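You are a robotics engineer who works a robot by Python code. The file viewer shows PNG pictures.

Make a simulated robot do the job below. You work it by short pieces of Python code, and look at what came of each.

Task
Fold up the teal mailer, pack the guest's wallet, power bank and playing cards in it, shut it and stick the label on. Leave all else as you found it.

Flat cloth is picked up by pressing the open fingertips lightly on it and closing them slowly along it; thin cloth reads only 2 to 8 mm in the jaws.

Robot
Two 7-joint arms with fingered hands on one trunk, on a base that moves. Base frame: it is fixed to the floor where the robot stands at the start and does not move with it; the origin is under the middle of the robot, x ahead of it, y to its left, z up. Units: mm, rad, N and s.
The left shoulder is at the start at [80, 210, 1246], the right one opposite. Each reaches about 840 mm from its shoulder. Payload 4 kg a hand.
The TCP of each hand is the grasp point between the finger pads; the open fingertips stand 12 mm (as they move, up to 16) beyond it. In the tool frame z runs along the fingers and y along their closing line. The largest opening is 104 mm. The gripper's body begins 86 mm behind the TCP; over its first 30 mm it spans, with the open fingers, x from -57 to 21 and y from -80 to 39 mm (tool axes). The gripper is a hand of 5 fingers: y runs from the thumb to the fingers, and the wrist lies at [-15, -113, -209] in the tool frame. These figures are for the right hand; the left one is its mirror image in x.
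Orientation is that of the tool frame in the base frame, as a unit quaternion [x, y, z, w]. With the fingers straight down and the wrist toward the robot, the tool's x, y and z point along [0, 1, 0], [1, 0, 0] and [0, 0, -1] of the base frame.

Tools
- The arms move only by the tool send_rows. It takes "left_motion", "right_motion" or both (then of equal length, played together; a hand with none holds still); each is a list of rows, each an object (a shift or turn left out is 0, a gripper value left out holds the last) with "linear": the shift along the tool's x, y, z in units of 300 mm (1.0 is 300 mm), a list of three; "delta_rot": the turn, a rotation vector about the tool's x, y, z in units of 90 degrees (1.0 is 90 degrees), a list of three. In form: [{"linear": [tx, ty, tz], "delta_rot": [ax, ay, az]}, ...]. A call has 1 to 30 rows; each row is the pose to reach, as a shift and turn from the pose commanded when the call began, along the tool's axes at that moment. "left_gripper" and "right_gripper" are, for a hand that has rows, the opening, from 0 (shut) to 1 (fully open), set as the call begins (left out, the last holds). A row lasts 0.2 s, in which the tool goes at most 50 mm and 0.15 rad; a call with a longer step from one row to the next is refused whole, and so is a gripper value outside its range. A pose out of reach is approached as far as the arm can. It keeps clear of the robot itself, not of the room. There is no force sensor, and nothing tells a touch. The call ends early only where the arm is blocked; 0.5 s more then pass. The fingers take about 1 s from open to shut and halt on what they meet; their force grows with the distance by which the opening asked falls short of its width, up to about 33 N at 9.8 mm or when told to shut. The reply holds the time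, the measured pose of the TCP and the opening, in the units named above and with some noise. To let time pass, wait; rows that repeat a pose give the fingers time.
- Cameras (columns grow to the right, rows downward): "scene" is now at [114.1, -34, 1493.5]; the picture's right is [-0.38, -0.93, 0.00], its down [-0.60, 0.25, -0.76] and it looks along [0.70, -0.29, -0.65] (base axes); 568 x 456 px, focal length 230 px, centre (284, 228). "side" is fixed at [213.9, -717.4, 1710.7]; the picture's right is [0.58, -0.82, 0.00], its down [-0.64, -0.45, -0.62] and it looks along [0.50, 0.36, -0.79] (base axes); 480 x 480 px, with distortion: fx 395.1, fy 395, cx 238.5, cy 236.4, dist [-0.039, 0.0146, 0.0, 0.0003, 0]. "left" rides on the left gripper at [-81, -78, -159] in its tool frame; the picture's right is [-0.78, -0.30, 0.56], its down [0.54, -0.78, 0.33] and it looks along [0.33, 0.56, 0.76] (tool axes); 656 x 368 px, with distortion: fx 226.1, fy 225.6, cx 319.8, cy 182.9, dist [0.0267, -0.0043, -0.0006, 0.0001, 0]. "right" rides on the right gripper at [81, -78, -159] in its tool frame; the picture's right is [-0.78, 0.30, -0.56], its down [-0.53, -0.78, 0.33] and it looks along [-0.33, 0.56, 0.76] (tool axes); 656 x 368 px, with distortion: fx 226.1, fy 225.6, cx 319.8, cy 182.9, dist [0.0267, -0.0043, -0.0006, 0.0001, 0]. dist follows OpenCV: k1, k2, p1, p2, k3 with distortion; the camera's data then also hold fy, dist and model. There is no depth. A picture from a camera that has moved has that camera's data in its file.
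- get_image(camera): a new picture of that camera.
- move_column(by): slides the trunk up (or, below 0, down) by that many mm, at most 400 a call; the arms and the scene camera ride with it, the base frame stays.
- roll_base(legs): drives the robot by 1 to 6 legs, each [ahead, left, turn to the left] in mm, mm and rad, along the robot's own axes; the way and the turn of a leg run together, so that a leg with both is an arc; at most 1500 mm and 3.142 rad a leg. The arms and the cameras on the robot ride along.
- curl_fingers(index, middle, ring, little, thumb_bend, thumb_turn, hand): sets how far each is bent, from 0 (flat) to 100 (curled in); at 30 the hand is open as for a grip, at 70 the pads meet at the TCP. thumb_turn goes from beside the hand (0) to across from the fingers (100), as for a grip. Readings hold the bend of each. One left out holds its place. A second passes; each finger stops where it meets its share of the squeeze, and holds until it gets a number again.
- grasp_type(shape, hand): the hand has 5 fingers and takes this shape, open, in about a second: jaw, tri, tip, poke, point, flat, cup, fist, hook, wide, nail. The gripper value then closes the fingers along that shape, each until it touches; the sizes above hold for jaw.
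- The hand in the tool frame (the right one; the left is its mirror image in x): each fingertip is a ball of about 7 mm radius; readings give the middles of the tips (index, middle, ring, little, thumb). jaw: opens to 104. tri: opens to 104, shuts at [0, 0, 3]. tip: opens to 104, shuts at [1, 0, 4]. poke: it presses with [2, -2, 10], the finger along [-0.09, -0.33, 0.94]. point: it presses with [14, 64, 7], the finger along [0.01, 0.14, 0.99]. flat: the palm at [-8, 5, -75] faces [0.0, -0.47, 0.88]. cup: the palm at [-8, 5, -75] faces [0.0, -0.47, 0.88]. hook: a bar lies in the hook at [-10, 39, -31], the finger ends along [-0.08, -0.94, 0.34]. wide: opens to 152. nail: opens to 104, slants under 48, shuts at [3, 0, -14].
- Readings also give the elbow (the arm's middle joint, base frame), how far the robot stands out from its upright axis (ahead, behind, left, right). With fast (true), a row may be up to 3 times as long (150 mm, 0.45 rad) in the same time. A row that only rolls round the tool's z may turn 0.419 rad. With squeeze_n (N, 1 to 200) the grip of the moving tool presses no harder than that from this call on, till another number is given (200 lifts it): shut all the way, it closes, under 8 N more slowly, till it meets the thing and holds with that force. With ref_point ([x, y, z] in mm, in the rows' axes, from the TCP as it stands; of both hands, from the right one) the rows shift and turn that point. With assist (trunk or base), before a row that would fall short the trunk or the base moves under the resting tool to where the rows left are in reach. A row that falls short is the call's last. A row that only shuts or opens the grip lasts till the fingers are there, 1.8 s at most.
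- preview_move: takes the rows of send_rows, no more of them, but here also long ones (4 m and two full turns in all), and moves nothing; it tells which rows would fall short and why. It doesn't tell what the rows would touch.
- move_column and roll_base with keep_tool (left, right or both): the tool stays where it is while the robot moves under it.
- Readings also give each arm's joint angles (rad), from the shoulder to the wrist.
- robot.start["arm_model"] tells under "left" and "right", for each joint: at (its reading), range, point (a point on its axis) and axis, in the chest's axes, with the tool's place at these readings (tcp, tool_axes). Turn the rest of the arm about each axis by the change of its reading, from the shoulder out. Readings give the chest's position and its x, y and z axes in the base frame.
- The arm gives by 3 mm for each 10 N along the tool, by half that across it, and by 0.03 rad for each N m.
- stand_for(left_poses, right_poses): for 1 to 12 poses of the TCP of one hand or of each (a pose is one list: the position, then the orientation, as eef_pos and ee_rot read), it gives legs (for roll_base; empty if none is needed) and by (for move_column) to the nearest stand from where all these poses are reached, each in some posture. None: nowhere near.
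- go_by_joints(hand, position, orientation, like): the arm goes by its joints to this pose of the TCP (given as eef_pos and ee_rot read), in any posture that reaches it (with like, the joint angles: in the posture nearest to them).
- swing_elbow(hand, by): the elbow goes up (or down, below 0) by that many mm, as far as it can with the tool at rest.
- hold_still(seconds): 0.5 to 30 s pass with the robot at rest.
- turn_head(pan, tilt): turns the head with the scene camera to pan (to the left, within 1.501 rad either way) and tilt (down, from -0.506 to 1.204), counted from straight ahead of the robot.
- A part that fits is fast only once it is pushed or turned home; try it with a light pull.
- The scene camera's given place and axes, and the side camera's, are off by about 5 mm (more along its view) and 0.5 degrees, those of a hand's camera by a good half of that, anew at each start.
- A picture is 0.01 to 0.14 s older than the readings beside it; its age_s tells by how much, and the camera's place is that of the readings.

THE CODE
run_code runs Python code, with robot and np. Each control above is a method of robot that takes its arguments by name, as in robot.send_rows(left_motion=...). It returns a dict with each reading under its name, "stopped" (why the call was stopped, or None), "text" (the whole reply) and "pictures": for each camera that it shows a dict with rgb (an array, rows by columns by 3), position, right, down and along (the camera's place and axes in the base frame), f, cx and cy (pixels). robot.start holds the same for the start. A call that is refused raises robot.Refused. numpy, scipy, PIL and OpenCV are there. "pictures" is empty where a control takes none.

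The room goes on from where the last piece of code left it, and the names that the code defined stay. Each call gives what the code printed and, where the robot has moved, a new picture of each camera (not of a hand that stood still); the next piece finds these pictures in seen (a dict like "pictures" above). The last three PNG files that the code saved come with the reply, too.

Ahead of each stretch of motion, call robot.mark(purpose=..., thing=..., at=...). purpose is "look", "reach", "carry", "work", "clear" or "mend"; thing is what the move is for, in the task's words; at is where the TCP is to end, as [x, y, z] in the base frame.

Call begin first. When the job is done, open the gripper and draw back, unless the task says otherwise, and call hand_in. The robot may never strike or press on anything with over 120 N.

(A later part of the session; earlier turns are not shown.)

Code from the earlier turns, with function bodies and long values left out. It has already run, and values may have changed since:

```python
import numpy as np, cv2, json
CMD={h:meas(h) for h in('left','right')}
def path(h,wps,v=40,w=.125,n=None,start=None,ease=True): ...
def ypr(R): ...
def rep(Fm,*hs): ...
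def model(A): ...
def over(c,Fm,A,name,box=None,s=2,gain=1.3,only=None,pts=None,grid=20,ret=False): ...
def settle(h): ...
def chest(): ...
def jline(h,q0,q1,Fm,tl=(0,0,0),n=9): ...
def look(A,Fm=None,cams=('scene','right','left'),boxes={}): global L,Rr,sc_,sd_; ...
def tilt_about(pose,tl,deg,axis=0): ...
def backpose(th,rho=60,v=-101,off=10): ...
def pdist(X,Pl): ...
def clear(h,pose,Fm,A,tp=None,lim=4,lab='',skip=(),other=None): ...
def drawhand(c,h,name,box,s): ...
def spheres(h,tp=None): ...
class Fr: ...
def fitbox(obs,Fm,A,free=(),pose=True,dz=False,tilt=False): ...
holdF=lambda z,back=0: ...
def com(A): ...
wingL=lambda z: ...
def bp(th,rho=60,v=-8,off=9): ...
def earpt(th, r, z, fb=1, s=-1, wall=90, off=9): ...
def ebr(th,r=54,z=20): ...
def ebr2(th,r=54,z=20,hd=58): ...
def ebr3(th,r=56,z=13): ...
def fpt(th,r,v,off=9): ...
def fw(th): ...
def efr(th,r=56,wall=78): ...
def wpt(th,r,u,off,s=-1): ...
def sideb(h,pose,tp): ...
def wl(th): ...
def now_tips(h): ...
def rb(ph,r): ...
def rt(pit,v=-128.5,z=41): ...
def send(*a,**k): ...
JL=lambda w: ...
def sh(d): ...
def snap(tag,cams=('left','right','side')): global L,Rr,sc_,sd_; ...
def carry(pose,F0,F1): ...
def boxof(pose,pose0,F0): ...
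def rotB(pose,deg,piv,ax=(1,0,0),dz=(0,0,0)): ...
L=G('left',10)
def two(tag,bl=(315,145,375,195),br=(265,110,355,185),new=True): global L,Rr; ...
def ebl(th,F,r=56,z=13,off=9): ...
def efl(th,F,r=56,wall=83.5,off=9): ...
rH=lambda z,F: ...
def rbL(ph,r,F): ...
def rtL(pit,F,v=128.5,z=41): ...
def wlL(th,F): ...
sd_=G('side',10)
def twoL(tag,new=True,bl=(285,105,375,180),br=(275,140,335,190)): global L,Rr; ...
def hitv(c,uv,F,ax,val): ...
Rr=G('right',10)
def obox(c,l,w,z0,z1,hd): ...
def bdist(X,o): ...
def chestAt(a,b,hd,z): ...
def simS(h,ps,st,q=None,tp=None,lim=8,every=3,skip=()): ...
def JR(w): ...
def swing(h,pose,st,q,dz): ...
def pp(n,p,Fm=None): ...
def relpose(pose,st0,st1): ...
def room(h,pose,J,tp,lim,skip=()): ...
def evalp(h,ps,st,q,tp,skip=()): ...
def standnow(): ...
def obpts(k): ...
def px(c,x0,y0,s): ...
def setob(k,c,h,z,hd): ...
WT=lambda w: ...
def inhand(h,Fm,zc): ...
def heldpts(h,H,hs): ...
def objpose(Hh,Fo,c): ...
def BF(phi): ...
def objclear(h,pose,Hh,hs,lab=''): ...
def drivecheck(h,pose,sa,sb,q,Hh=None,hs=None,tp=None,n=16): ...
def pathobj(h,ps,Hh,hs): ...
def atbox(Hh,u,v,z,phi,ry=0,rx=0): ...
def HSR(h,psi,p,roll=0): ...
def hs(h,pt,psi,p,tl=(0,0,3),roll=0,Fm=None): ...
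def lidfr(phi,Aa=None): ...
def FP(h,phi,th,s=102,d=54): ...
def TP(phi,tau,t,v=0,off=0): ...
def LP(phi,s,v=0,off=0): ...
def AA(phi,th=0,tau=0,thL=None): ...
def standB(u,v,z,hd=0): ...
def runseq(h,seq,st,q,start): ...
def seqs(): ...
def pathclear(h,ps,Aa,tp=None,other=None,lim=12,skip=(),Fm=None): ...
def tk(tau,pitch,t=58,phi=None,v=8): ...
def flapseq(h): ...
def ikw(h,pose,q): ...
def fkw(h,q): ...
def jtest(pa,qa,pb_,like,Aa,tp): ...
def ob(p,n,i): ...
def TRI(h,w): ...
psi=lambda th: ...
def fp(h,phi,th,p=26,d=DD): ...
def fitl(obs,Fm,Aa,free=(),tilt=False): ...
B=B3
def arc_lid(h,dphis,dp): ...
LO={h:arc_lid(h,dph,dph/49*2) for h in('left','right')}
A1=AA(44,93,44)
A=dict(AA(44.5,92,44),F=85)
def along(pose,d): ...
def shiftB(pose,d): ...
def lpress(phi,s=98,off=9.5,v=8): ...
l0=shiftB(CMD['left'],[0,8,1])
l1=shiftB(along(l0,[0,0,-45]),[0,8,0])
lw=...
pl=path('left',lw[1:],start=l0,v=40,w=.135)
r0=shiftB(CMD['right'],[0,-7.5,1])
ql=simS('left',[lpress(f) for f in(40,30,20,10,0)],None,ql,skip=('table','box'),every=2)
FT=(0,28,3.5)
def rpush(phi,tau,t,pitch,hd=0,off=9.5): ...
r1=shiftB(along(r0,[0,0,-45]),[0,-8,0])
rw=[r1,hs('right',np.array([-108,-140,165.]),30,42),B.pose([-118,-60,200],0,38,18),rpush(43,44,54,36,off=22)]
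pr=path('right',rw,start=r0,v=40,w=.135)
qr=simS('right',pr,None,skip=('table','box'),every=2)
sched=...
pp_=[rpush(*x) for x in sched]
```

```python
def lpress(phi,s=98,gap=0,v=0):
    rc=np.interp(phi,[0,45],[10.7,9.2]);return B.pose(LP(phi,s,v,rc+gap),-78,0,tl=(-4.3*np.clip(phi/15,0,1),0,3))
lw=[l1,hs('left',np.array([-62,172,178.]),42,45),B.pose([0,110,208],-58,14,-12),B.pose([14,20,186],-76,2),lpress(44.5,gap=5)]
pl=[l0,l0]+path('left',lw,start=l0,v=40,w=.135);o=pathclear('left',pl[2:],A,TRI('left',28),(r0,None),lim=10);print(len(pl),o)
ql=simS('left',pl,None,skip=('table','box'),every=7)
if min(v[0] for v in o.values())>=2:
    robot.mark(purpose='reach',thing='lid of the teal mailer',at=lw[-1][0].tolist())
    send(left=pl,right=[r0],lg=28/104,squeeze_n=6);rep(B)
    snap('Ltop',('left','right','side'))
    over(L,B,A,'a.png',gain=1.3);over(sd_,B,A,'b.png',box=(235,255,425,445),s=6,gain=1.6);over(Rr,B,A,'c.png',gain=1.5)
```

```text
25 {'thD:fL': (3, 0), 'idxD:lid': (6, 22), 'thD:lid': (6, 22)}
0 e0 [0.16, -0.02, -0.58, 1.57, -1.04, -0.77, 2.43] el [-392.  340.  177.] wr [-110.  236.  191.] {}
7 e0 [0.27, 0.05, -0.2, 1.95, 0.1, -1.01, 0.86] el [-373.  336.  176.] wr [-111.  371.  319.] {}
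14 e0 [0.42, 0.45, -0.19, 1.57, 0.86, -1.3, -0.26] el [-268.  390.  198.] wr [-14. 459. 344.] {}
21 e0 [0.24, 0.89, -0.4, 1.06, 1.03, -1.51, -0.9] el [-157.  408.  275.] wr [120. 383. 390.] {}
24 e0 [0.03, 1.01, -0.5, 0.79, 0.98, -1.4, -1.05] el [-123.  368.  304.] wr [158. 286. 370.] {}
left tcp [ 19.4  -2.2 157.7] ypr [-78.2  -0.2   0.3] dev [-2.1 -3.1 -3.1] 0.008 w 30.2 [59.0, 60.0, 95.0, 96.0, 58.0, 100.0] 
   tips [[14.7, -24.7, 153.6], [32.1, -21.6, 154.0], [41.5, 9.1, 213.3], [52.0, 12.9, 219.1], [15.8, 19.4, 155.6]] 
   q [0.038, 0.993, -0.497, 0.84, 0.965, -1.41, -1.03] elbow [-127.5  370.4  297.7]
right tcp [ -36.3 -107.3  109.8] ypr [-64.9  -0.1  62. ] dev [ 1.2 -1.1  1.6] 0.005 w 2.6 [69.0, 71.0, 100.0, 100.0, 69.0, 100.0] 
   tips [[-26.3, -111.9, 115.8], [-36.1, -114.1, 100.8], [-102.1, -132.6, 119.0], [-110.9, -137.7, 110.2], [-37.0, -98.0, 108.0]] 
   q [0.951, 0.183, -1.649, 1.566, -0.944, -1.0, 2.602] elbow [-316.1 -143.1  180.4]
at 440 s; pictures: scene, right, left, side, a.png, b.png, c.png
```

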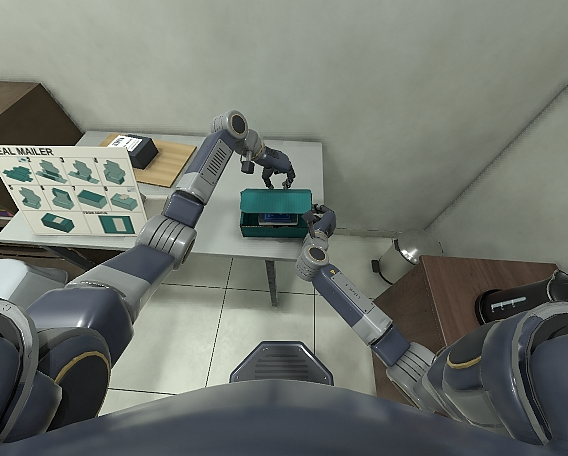

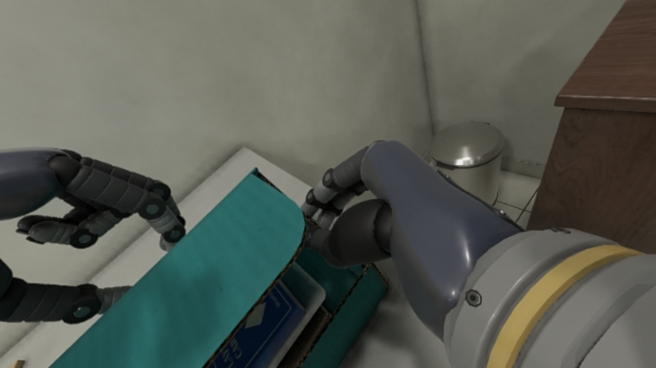

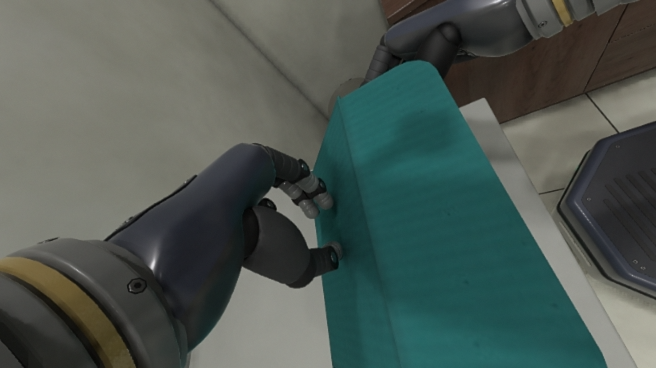

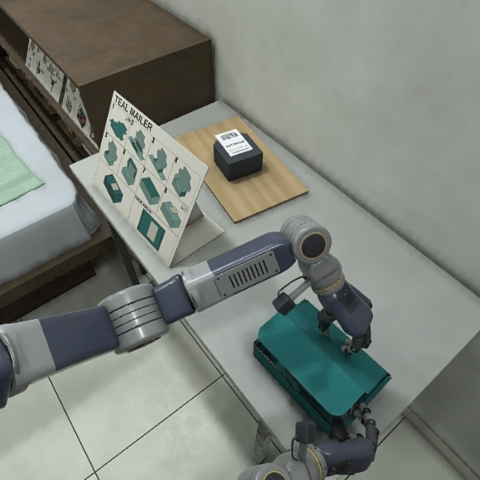

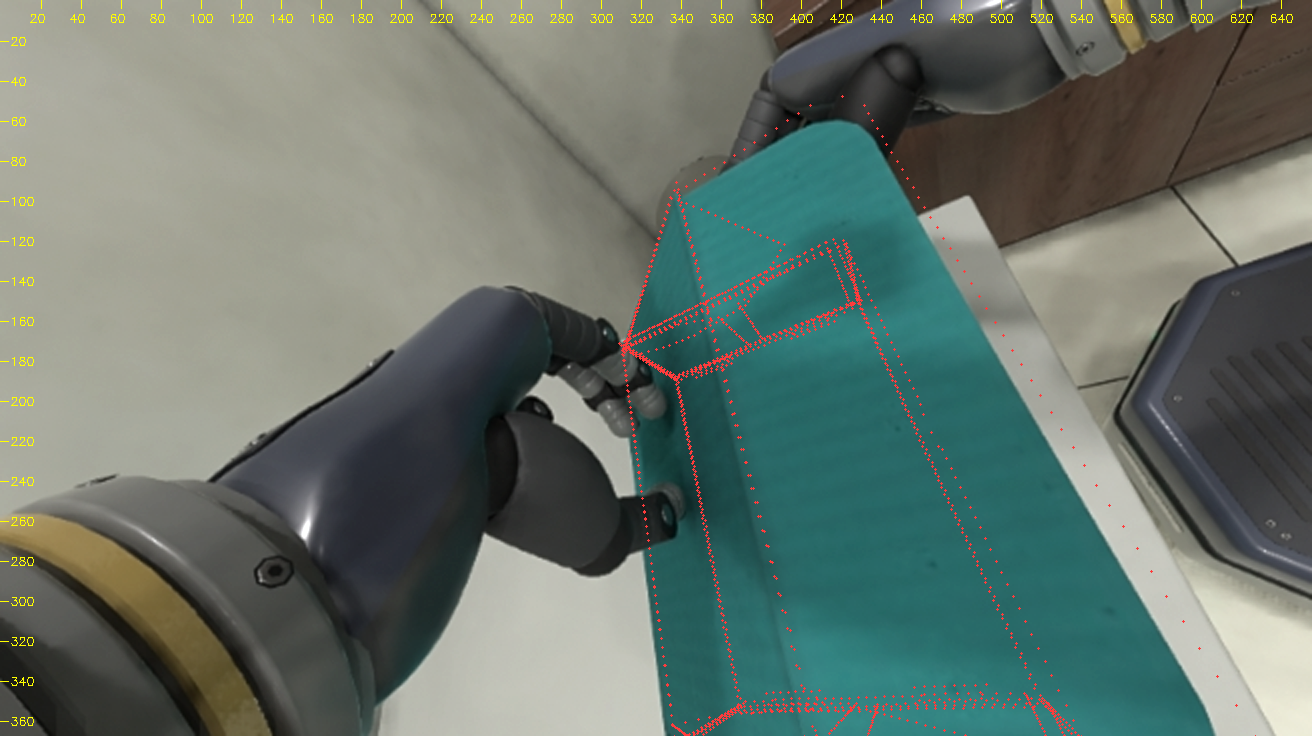

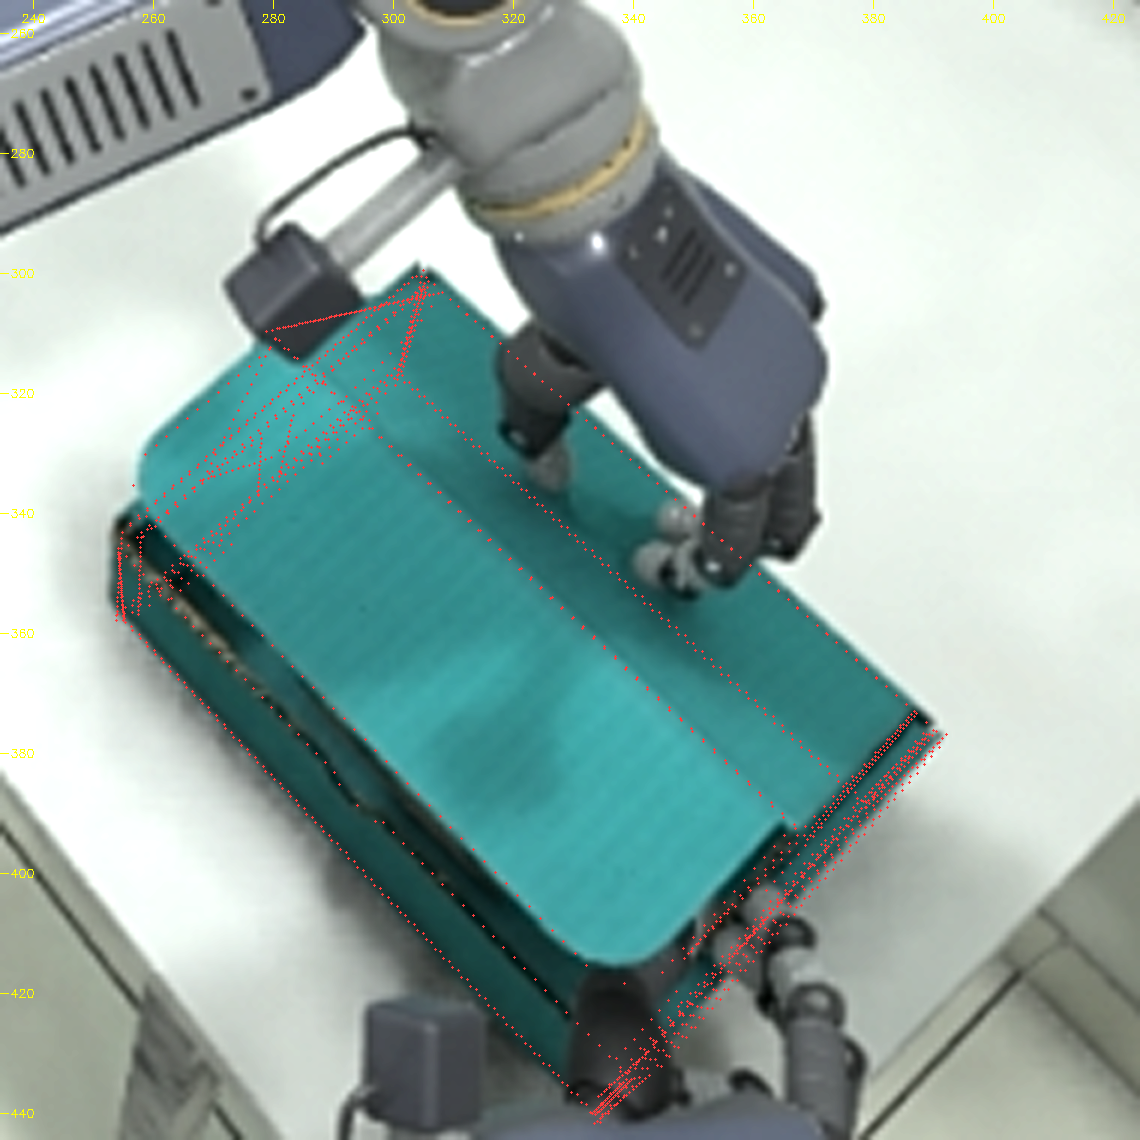

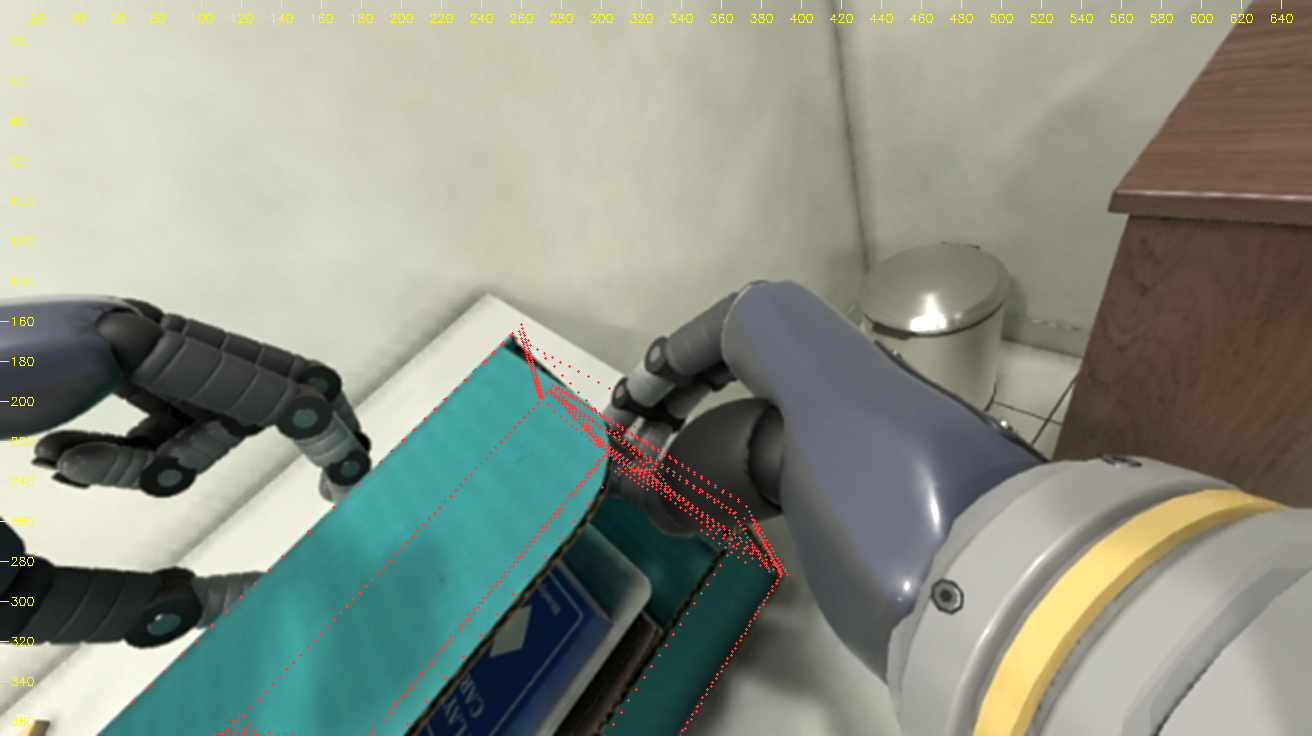

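```python
import inspect
print(A)
snap('resume',['scene','side','left','right'])
```

```text
{'B': np.float64(89.46923056589056), 'eBR': 90, 'eBL': 90, 'F': 85, 'eFR': 90, 'eFL': 90, 'oR': 89, 'sR': 90, 'iR': 90, 'lid': np.float64(46.030769434109445), 'oL': 89, 'sL': 90, 'iL': 90, 'fR': 92, 'fL': 92, 'tuck': 44}
at 440 s; pictures: none, as the robot has not moved
```

```python
rep(B)
over(sd_,B,A,'a.png',box=(150,150,400,400),s=4)
over(L,B,A,'b.png',s=2)
over(Rr,B,A,'c.png',s=2)
print(FT)
```

```text
left tcp [ 19.4  -2.2 157.7] ypr [-78.2  -0.2   0.3] dev [-2.1 -3.1 -3.1] 0.008 w 30.2 [59.0, 60.0, 95.0, 96.0, 58.0, 100.0] 
   tips [[14.7, -24.7, 153.6], [32.1, -21.6, 154.0], [41.5, 9.1, 213.3], [52.0, 12.9, 219.1], [15.8, 19.4, 155.6]] 
   q [0.038, 0.993, -0.497, 0.84, 0.965, -1.41, -1.03] elbow [-127.5  370.4  297.7]
right tcp [ -36.3 -107.3  109.8] ypr [-64.9  -0.1  62. ] dev [ 1.2 -1.1  1.6] 0.005 w 2.6 [69.0, 71.0, 100.0, 100.0, 69.0, 100.0] 
   tips [[-26.3, -111.9, 115.8], [-36.1, -114.1, 100.8], [-102.1, -132.6, 119.0], [-110.9, -137.7, 110.2], [-37.0, -98.0, 108.0]] 
   q [0.951, 0.183, -1.649, 1.566, -0.944, -1.0, 2.602] elbow [-316.1 -143.1  180.4]
(0, 28, 3.5)
at 440 s; pictures: a.png, b.png, c.png
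```

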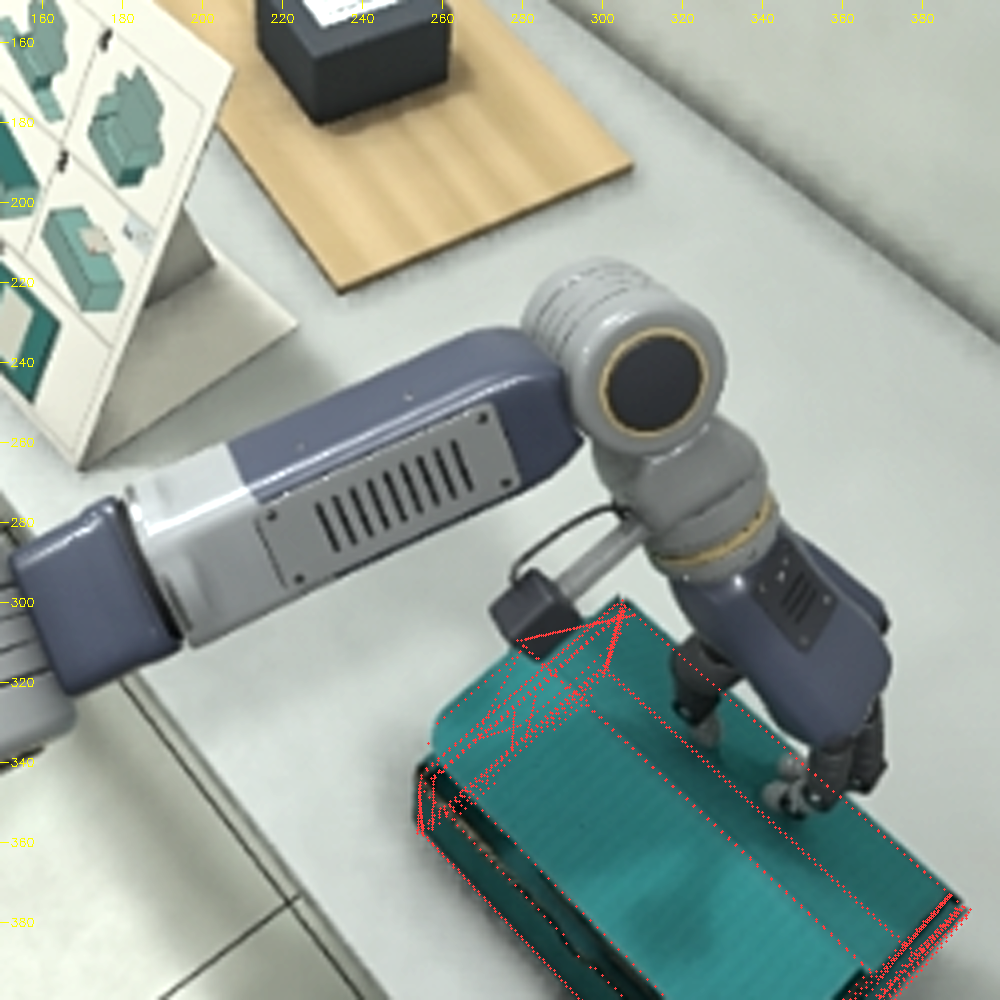

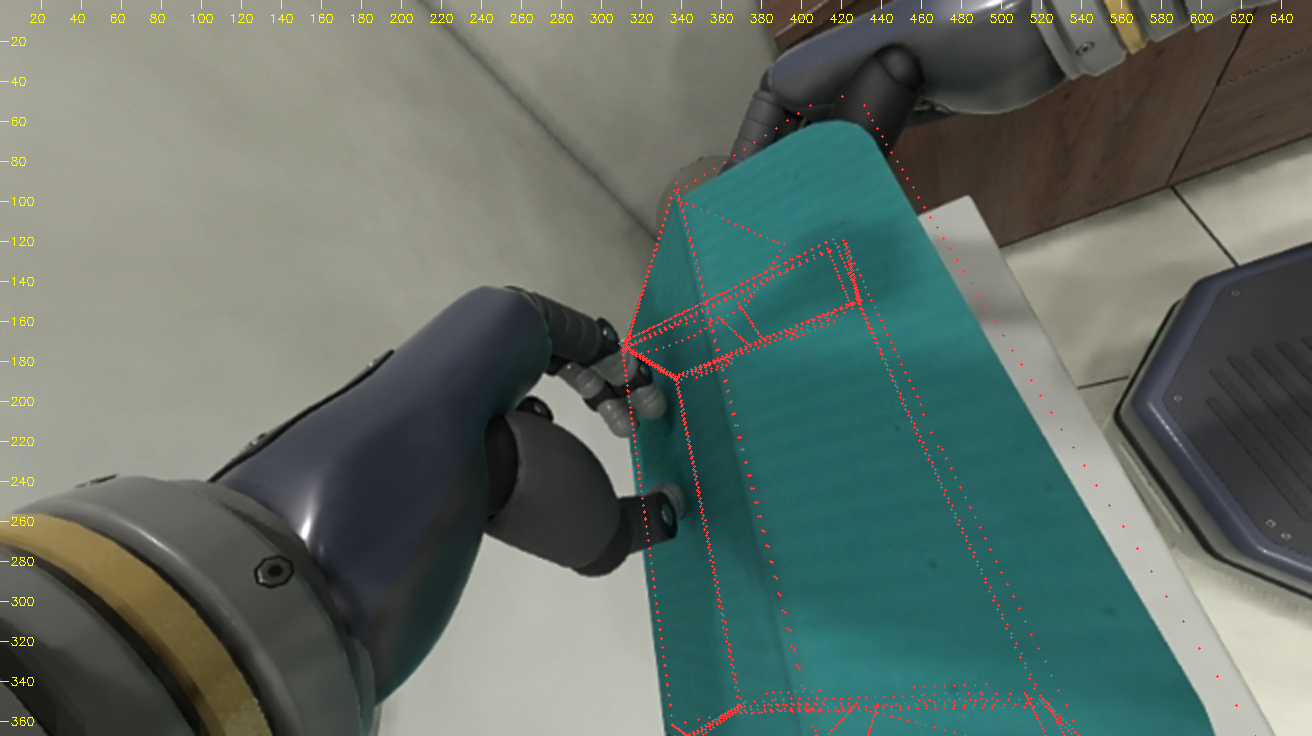

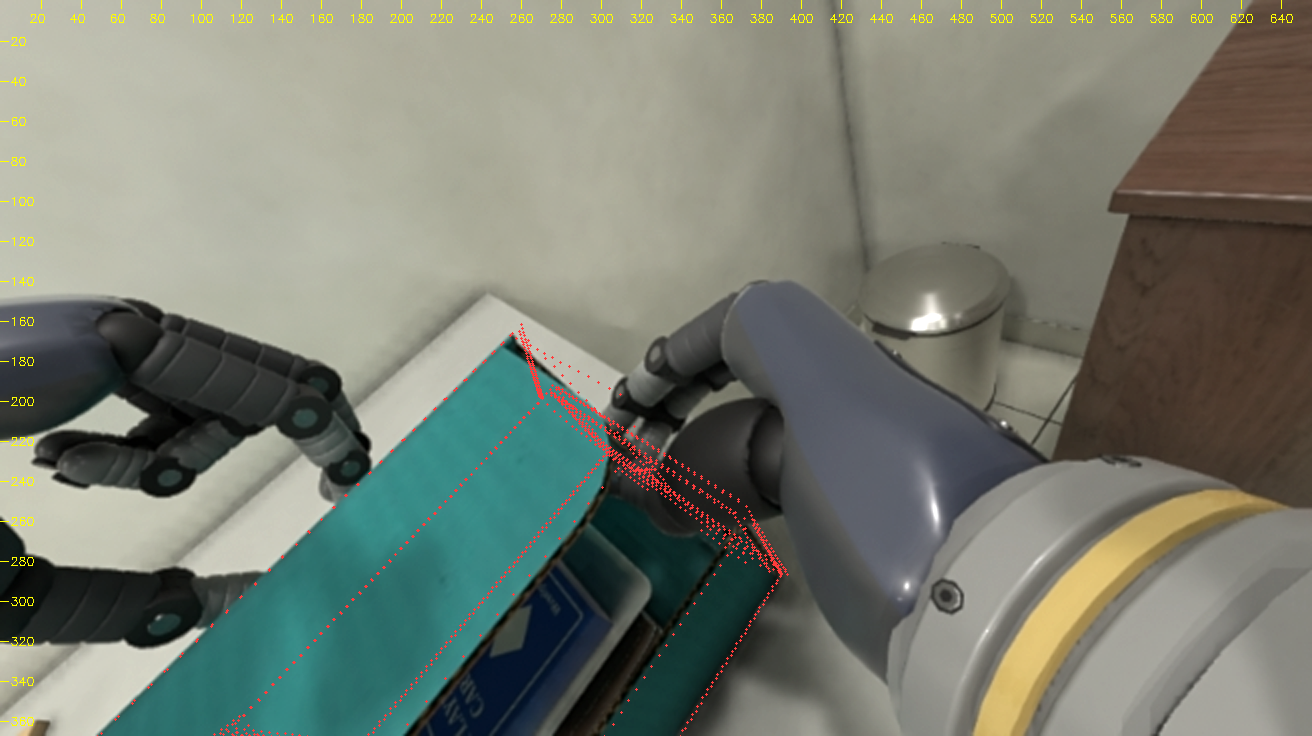

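```python
print(B.l(r0[0]),B.l(r1[0]),ypr(B.R.T@r1[1]))
rw=[r1, hs('right',[-108,-140,165],30,42), B.pose([-118,-60,200],0,38,18), rpush(43,44,54,36,off=22)]
pr=path('right',rw,v=36)
print(len(pr))
pl=path('left',[lpress(43,gap=3.5)],n=3)
print(pathclear('right',pr,AA(43,92,45),TRI('right',42),other=(pl,TRI('left',28)),lim=8))
for i,p in enumerate(pr): print(i,B.l(p[0]).round(),np.round(ypr(B.R.T@p[1])))
simS('right',pr,None,tp=TRI('right',42),skip=('table','box','wallet','cards','pb'))
print(TRI('right',42),TRI('right',0))
```

```text
[ -37.4 -106.3  108.2] [ -73.3 -131.4  129.3] [-64.5   0.   62. ]
15
{'thD:fR': (5, 0)}
0 [ -53. -119.  116.] [-64.   0.  62.]
1 [ -78. -133.  133.] [-64.   0.  61.]
2 [-100. -139.  154.] [-62.   0.  54.]
3 [-110. -141.  168.] [-59.   1.  48.]
4 [-110. -139.  175.] [-49.   9.  46.]
5 [-111. -133.  181.] [-39.  15.  44.]
6 [-112. -125.  187.] [-31.  21.  40.]
7 [-113. -114.  192.] [-23.  26.  36.]
8 [-115. -102.  195.] [-16.  30.  32.]
9 [-116.  -88.  198.] [-10.  34.  28.]
10 [-117.  -73.  200.] [-5. 36. 23.]
11 [-118.  -58.  200.] [-0. 38. 17.]
12 [-117.  -38.  197.] [-0. 37. 10.]
13 [-113.  -12.  191.] [-0. 36.  3.]
14 [-111.   -0.  188.] [-0. 36.  0.]
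0 e0 [1.24, 0.21, -1.94, 1.64, -0.92, -1.01, 2.59] el [-329. -157.  184.] wr [-116.   54.  201.] {}
3 e0 [1.32, 0.38, -2.05, 2.03, -0.55, -1.35, 2.16] el [-318. -204.  201.] wr [-149.   26.  296.] {}
6 e0 [1.24, 0.52, -2.1, 2.06, -0.62, -1.3, 2.01] el [-294. -237.  221.] wr [-164.   24.  295.] {}
9 e0 [1.09, 0.6, -2.11, 2.05, -0.7, -1.25, 1.83] el [-263. -246.  234.] wr [-174.   36.  290.] {}
12 e0 [0.79, 0.56, -1.93, 1.98, -0.71, -1.31, 1.5] el [-228. -208.  225.] wr [-176.   80.  291.] {}
14 e0 [0.41, 0.5, -1.63, 1.83, -0.72, -1.42, 1.31] el [-209. -153.  214.] wr [-172.  136.  291.] {}
[[  9.   28.    3. ]
 [ -9.   28.    4. ]
 [-24.6  -7.  -54. ]
 [-36.5  -8.  -60. ]
 [  0.  -29.    2. ]] [[  9.    7.    3. ]
 [ -9.    7.    4. ]
 [-24.6  -7.  -54. ]
 [-36.5  -8.  -60. ]
 [  0.   -8.    2. ]]
at 440 s; pictures: none, as the robot has not moved
```

```python
robot.mark(purpose='reach',thing='front tuck flap of the teal mailer',at=[float(x) for x in pr[-1][0]])
pr2=[CMD['right']]+pr
pl=path('left',[lpress(43,gap=3.5)],n=2)
r=send(left=pl,right=pr2,rg=42/104)
rep(B)
snap('tuck0',['scene','side','left','right'])
A=AA(43,92,45)
over(sd_,B,A,'a.png',box=(230,270,440,480),s=5)
over(L,B,A,'b.png',s=2)
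over(Rr,B,A,'c.png',s=2)
```

```text
left tcp [ 18.9   0.4 157.8] ypr [-78.2  -0.1   0.3] dev [ 0.5 -0.5 -0.4] 0.007 w 28.9 [59.0, 60.0, 95.0, 96.0, 59.0, 100.0] 
   tips [[14.2, -22.0, 153.7], [31.6, -18.9, 154.1], [41.0, 11.9, 213.4], [51.4, 15.7, 219.2], [14.7, 21.9, 154.9]] 
   q [0.045, 0.981, -0.497, 0.857, 0.962, -1.414, -1.028] elbow [-124.6  368.9  297.2]
right tcp [-111.2    1.5  190.9] ypr [-0.1 36.  -0.1] dev [-0.1  1.5  2.5] 0.003 w 40.2 [53.0, 54.0, 95.0, 96.0, 55.0, 100.0] 
   tips [[-85.9, 10.8, 203.3], [-86.0, -6.6, 204.6], [-149.7, -23.7, 231.7], [-153.5, -35.8, 235.5], [-133.5, 1.5, 171.7]] 
   q [0.384, 0.571, -1.676, 1.848, -0.679, -1.489, 1.358] elbow [-188.3 -156.4  224.1]
at 443 s; pictures: scene, right, side, a.png, b.png, c.png
```

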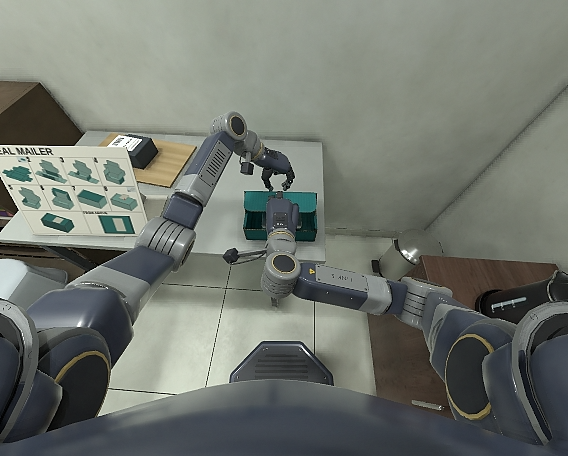

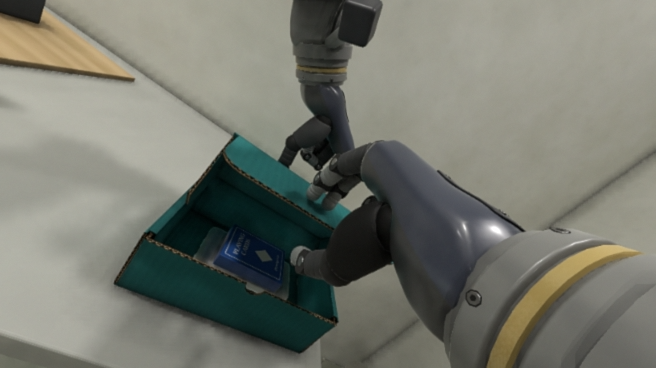

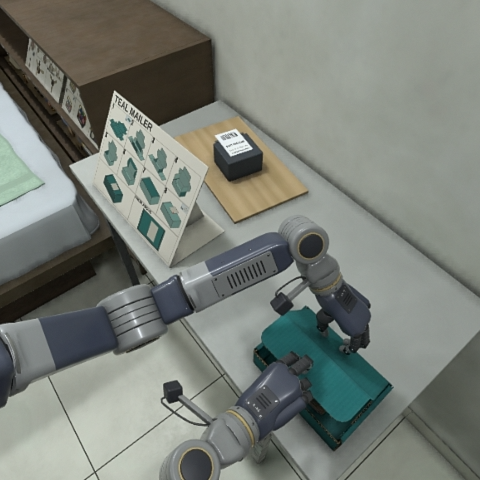

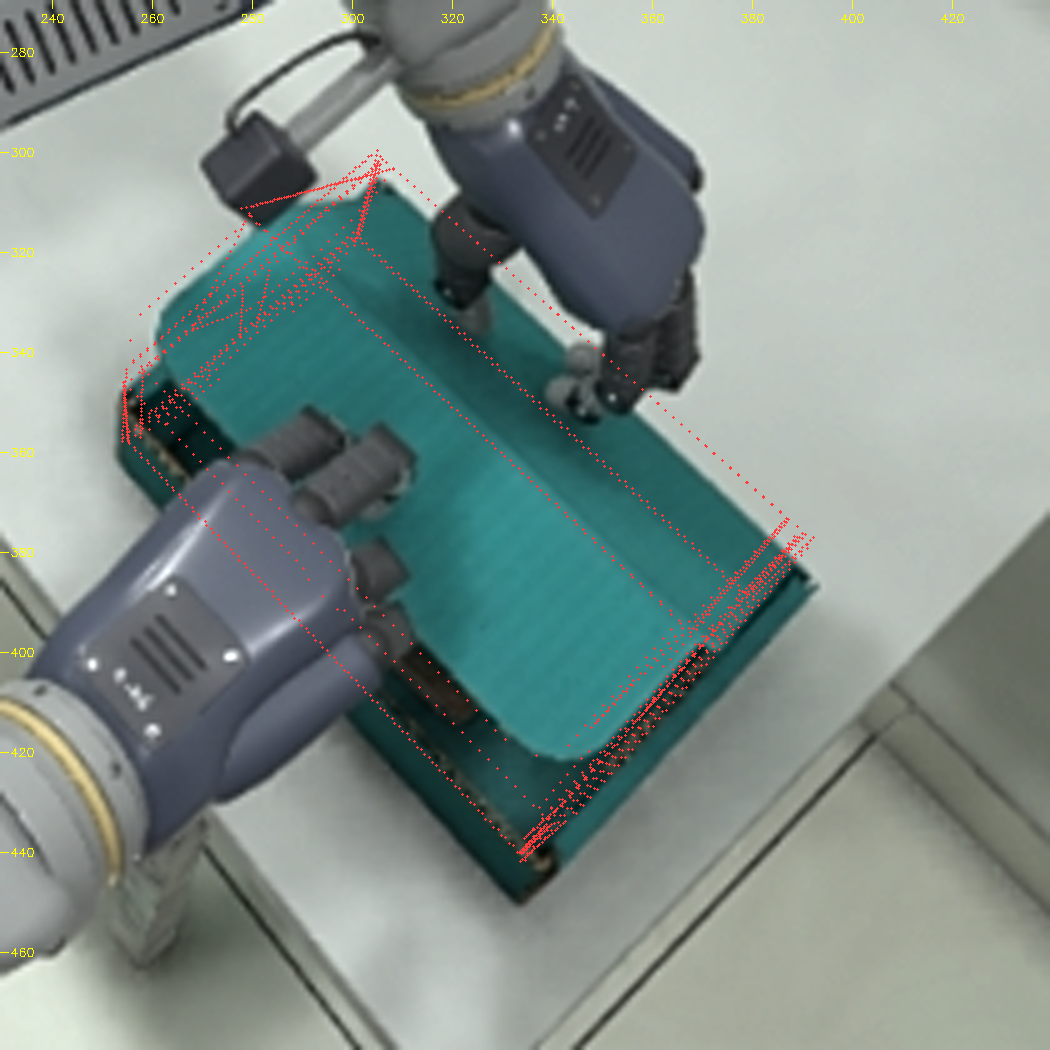

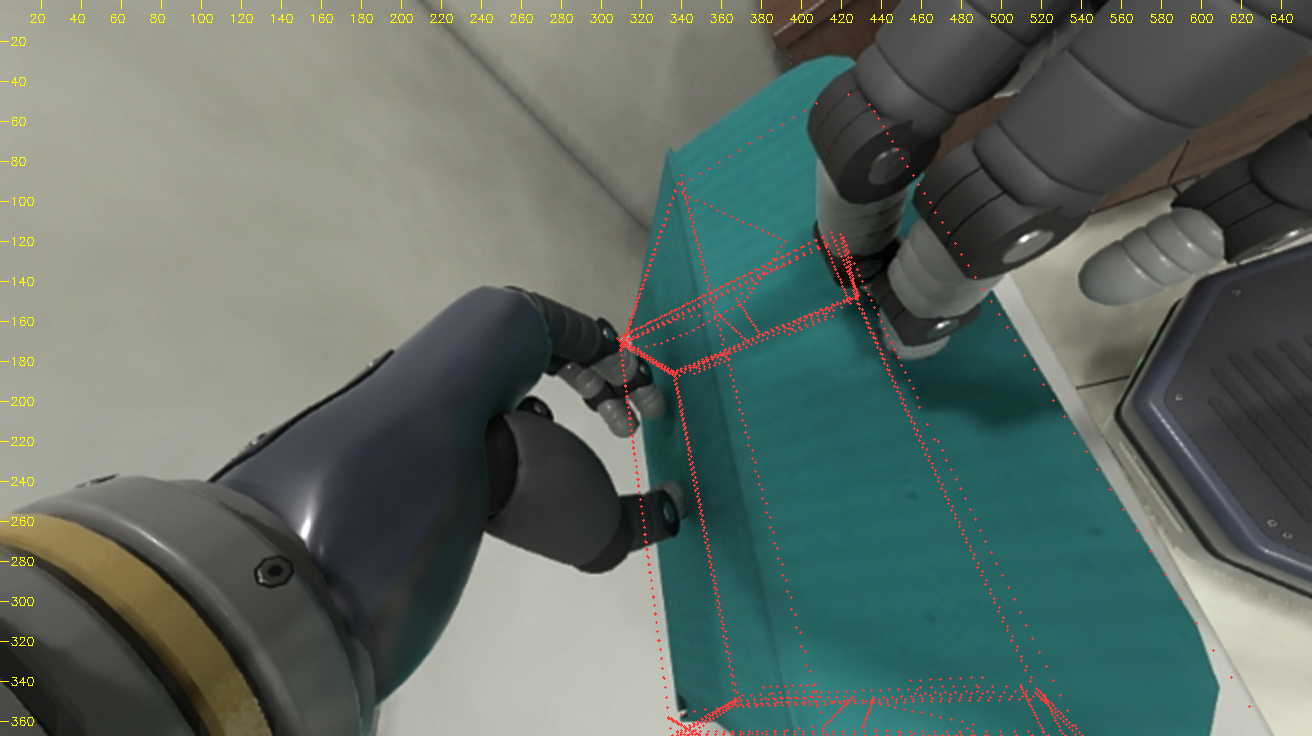

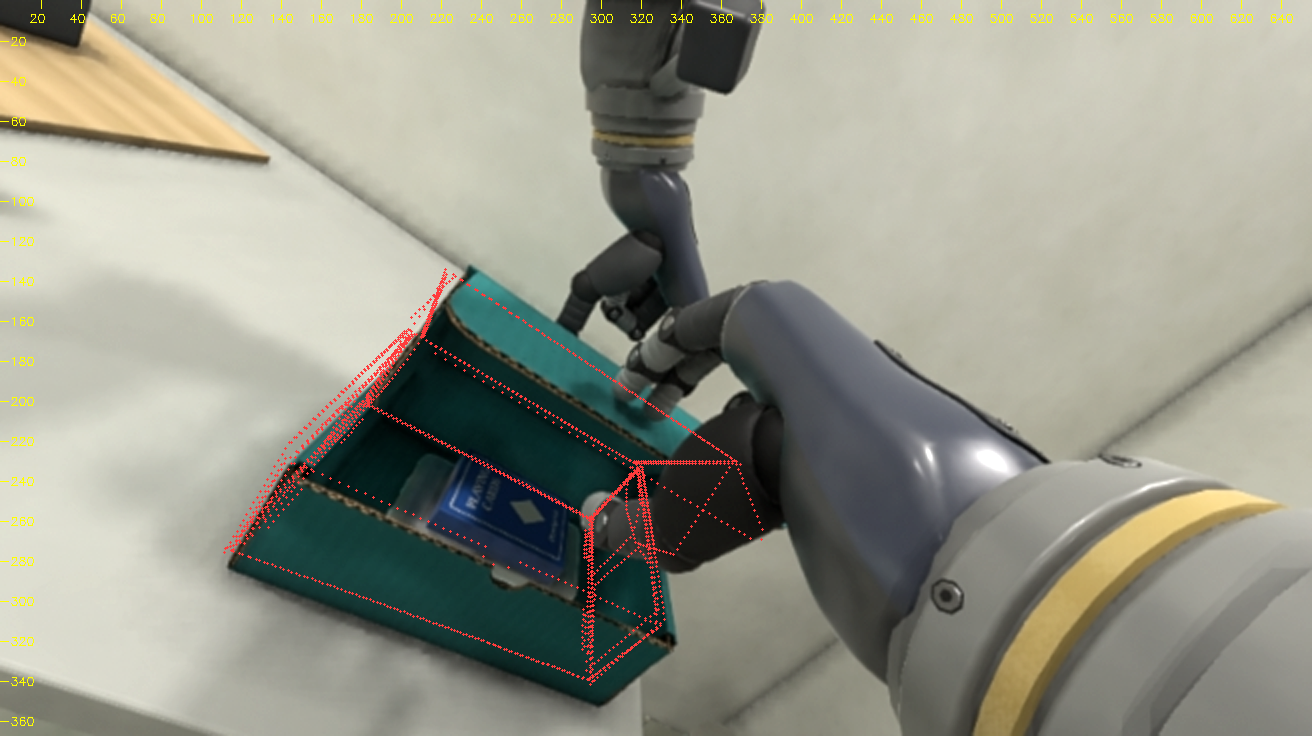

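```python
over(Rr,B,None,'c.png',box=(90,110,370,368),s=4,gain=1.8)
over(sd_,B,None,'a.png',box=(240,290,410,460),s=6,gain=1.6)
over(L,B,None,'b.png',box=(290,0,656,368),s=3,gain=1.5)
M=model(A)
for k,v in M.items(): print(k,np.round(v).tolist())
```

```text
base [[-76.0, -118.0, 0.0], [76.0, -118.0, 0.0], [76.0, 118.0, 0.0], [-76.0, 118.0, 0.0]]
F [[-76.0, -115.0, -1.0], [-82.0, -115.0, 77.0], [-82.0, -11.0, 77.0], [-82.0, -8.0, 69.0], [-81.0, 0.0, 66.0], [-82.0, 8.0, 69.0], [-82.0, 11.0, 77.0], [-82.0, 115.0, 77.0], [-76.0, 115.0, -1.0]]
B [[76.0, -115.0, -1.0], [76.0, -115.0, 79.0], [76.0, 115.0, 79.0], [76.0, 115.0, -1.0]]
lid [[77.0, -107.0, 78.0], [-33.0, -107.0, 180.0], [-33.0, 107.0, 180.0], [77.0, 107.0, 78.0]]
tuck [[-32.0, -102.0, 180.0], [-91.0, -102.0, 178.0], [-101.0, -97.0, 178.0], [-105.0, -87.0, 177.0], [-105.0, 87.0, 177.0], [-101.0, 97.0, 178.0], [-91.0, 102.0, 178.0], [-32.0, 102.0, 180.0]]
eFR [[-77.0, -114.0, 2.0], [-6.0, -114.0, 8.0], [-11.0, -114.0, 65.0], [-37.0, -114.0, 76.0], [-83.0, -114.0, 75.0]]
eBR [[77.0, -114.0, 2.0], [6.0, -114.0, 3.0], [6.0, -114.0, 61.0], [31.0, -114.0, 73.0], [77.0, -114.0, 76.0]]
fR [[75.0, -106.0, 81.0], [64.0, -106.0, 73.0], [48.0, -105.0, 68.0], [24.0, -104.0, 66.0], [-18.0, -104.0, 73.0], [-56.0, -104.0, 109.0], [-27.0, -106.0, 176.0]]
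oR [[-78.0, -117.0, -1.0], [-78.0, -118.0, 79.0], [78.0, -118.0, 79.0], [78.0, -117.0, -1.0]]
sR [[-73.0, -119.0, 77.0], [-73.0, -112.0, 78.0], [73.0, -112.0, 78.0], [73.0, -119.0, 77.0]]
iR [[-73.0, -113.0, 79.0], [-71.0, -112.0, 1.0], [-54.0, -112.0, 1.0], [-53.0, -112.0, -2.0], [-28.0, -112.0, -2.0], [-27.0, -112.0, 1.0], [27.0, -112.0, 1.0], [28.0, -112.0, -2.0], [53.0, -112.0, -2.0], [54.0, -112.0, 1.0], [71.0, -112.0, 1.0], [73.0, -113.0, 79.0]]
slotR1 [[25.0, -108.0, 0.0], [57.0, -108.0, 0.0], [57.0, -114.0, 0.0], [25.0, -114.0, 0.0]]
slotR-1 [[-25.0, -108.0, 0.0], [-57.0, -108.0, 0.0], [-57.0, -114.0, 0.0], [-25.0, -114.0, 0.0]]
eFL [[-77.0, 114.0, 2.0], [-6.0, 114.0, 8.0], [-11.0, 114.0, 65.0], [-37.0, 114.0, 76.0], [-83.0, 114.0, 75.0]]
eBL [[77.0, 114.0, 2.0], [6.0, 114.0, 3.0], [6.0, 114.0, 61.0], [31.0, 114.0, 73.0], [77.0, 114.0, 76.0]]
fL [[75.0, 106.0, 81.0], [64.0, 106.0, 73.0], [48.0, 105.0, 68.0], [24.0, 104.0, 66.0], [-18.0, 104.0, 73.0], [-56.0, 104.0, 109.0], [-27.0, 106.0, 176.0]]
oL [[-78.0, 117.0, -1.0], [-78.0, 118.0, 79.0], [78.0, 118.0, 79.0], [78.0, 117.0, -1.0]]
sL [[-73.0, 119.0, 77.0], [-73.0, 112.0, 78.0], [73.0, 112.0, 78.0], [73.0, 119.0, 77.0]]
iL [[-73.0, 113.0, 79.0], [-71.0, 112.0, 1.0], [-54.0, 112.0, 1.0], [-53.0, 112.0, -2.0], [-28.0, 112.0, -2.0], [-27.0, 112.0, 1.0], [27.0, 112.0, 1.0], [28.0, 112.0, -2.0], [53.0, 112.0, -2.0], [54.0, 112.0, 1.0], [71.0, 112.0, 1.0], [73.0, 113.0, 79.0]]
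slotL1 [[25.0, 108.0, 0.0], [57.0, 108.0, 0.0], [57.0, 114.0, 0.0], [25.0, 114.0, 0.0]]
slotL-1 [[-25.0, 108.0, 0.0], [-57.0, 108.0, 0.0], [-57.0, 114.0, 0.0], [-25.0, 114.0, 0.0]]
at 443 s; pictures: c.png, a.png, b.png
```

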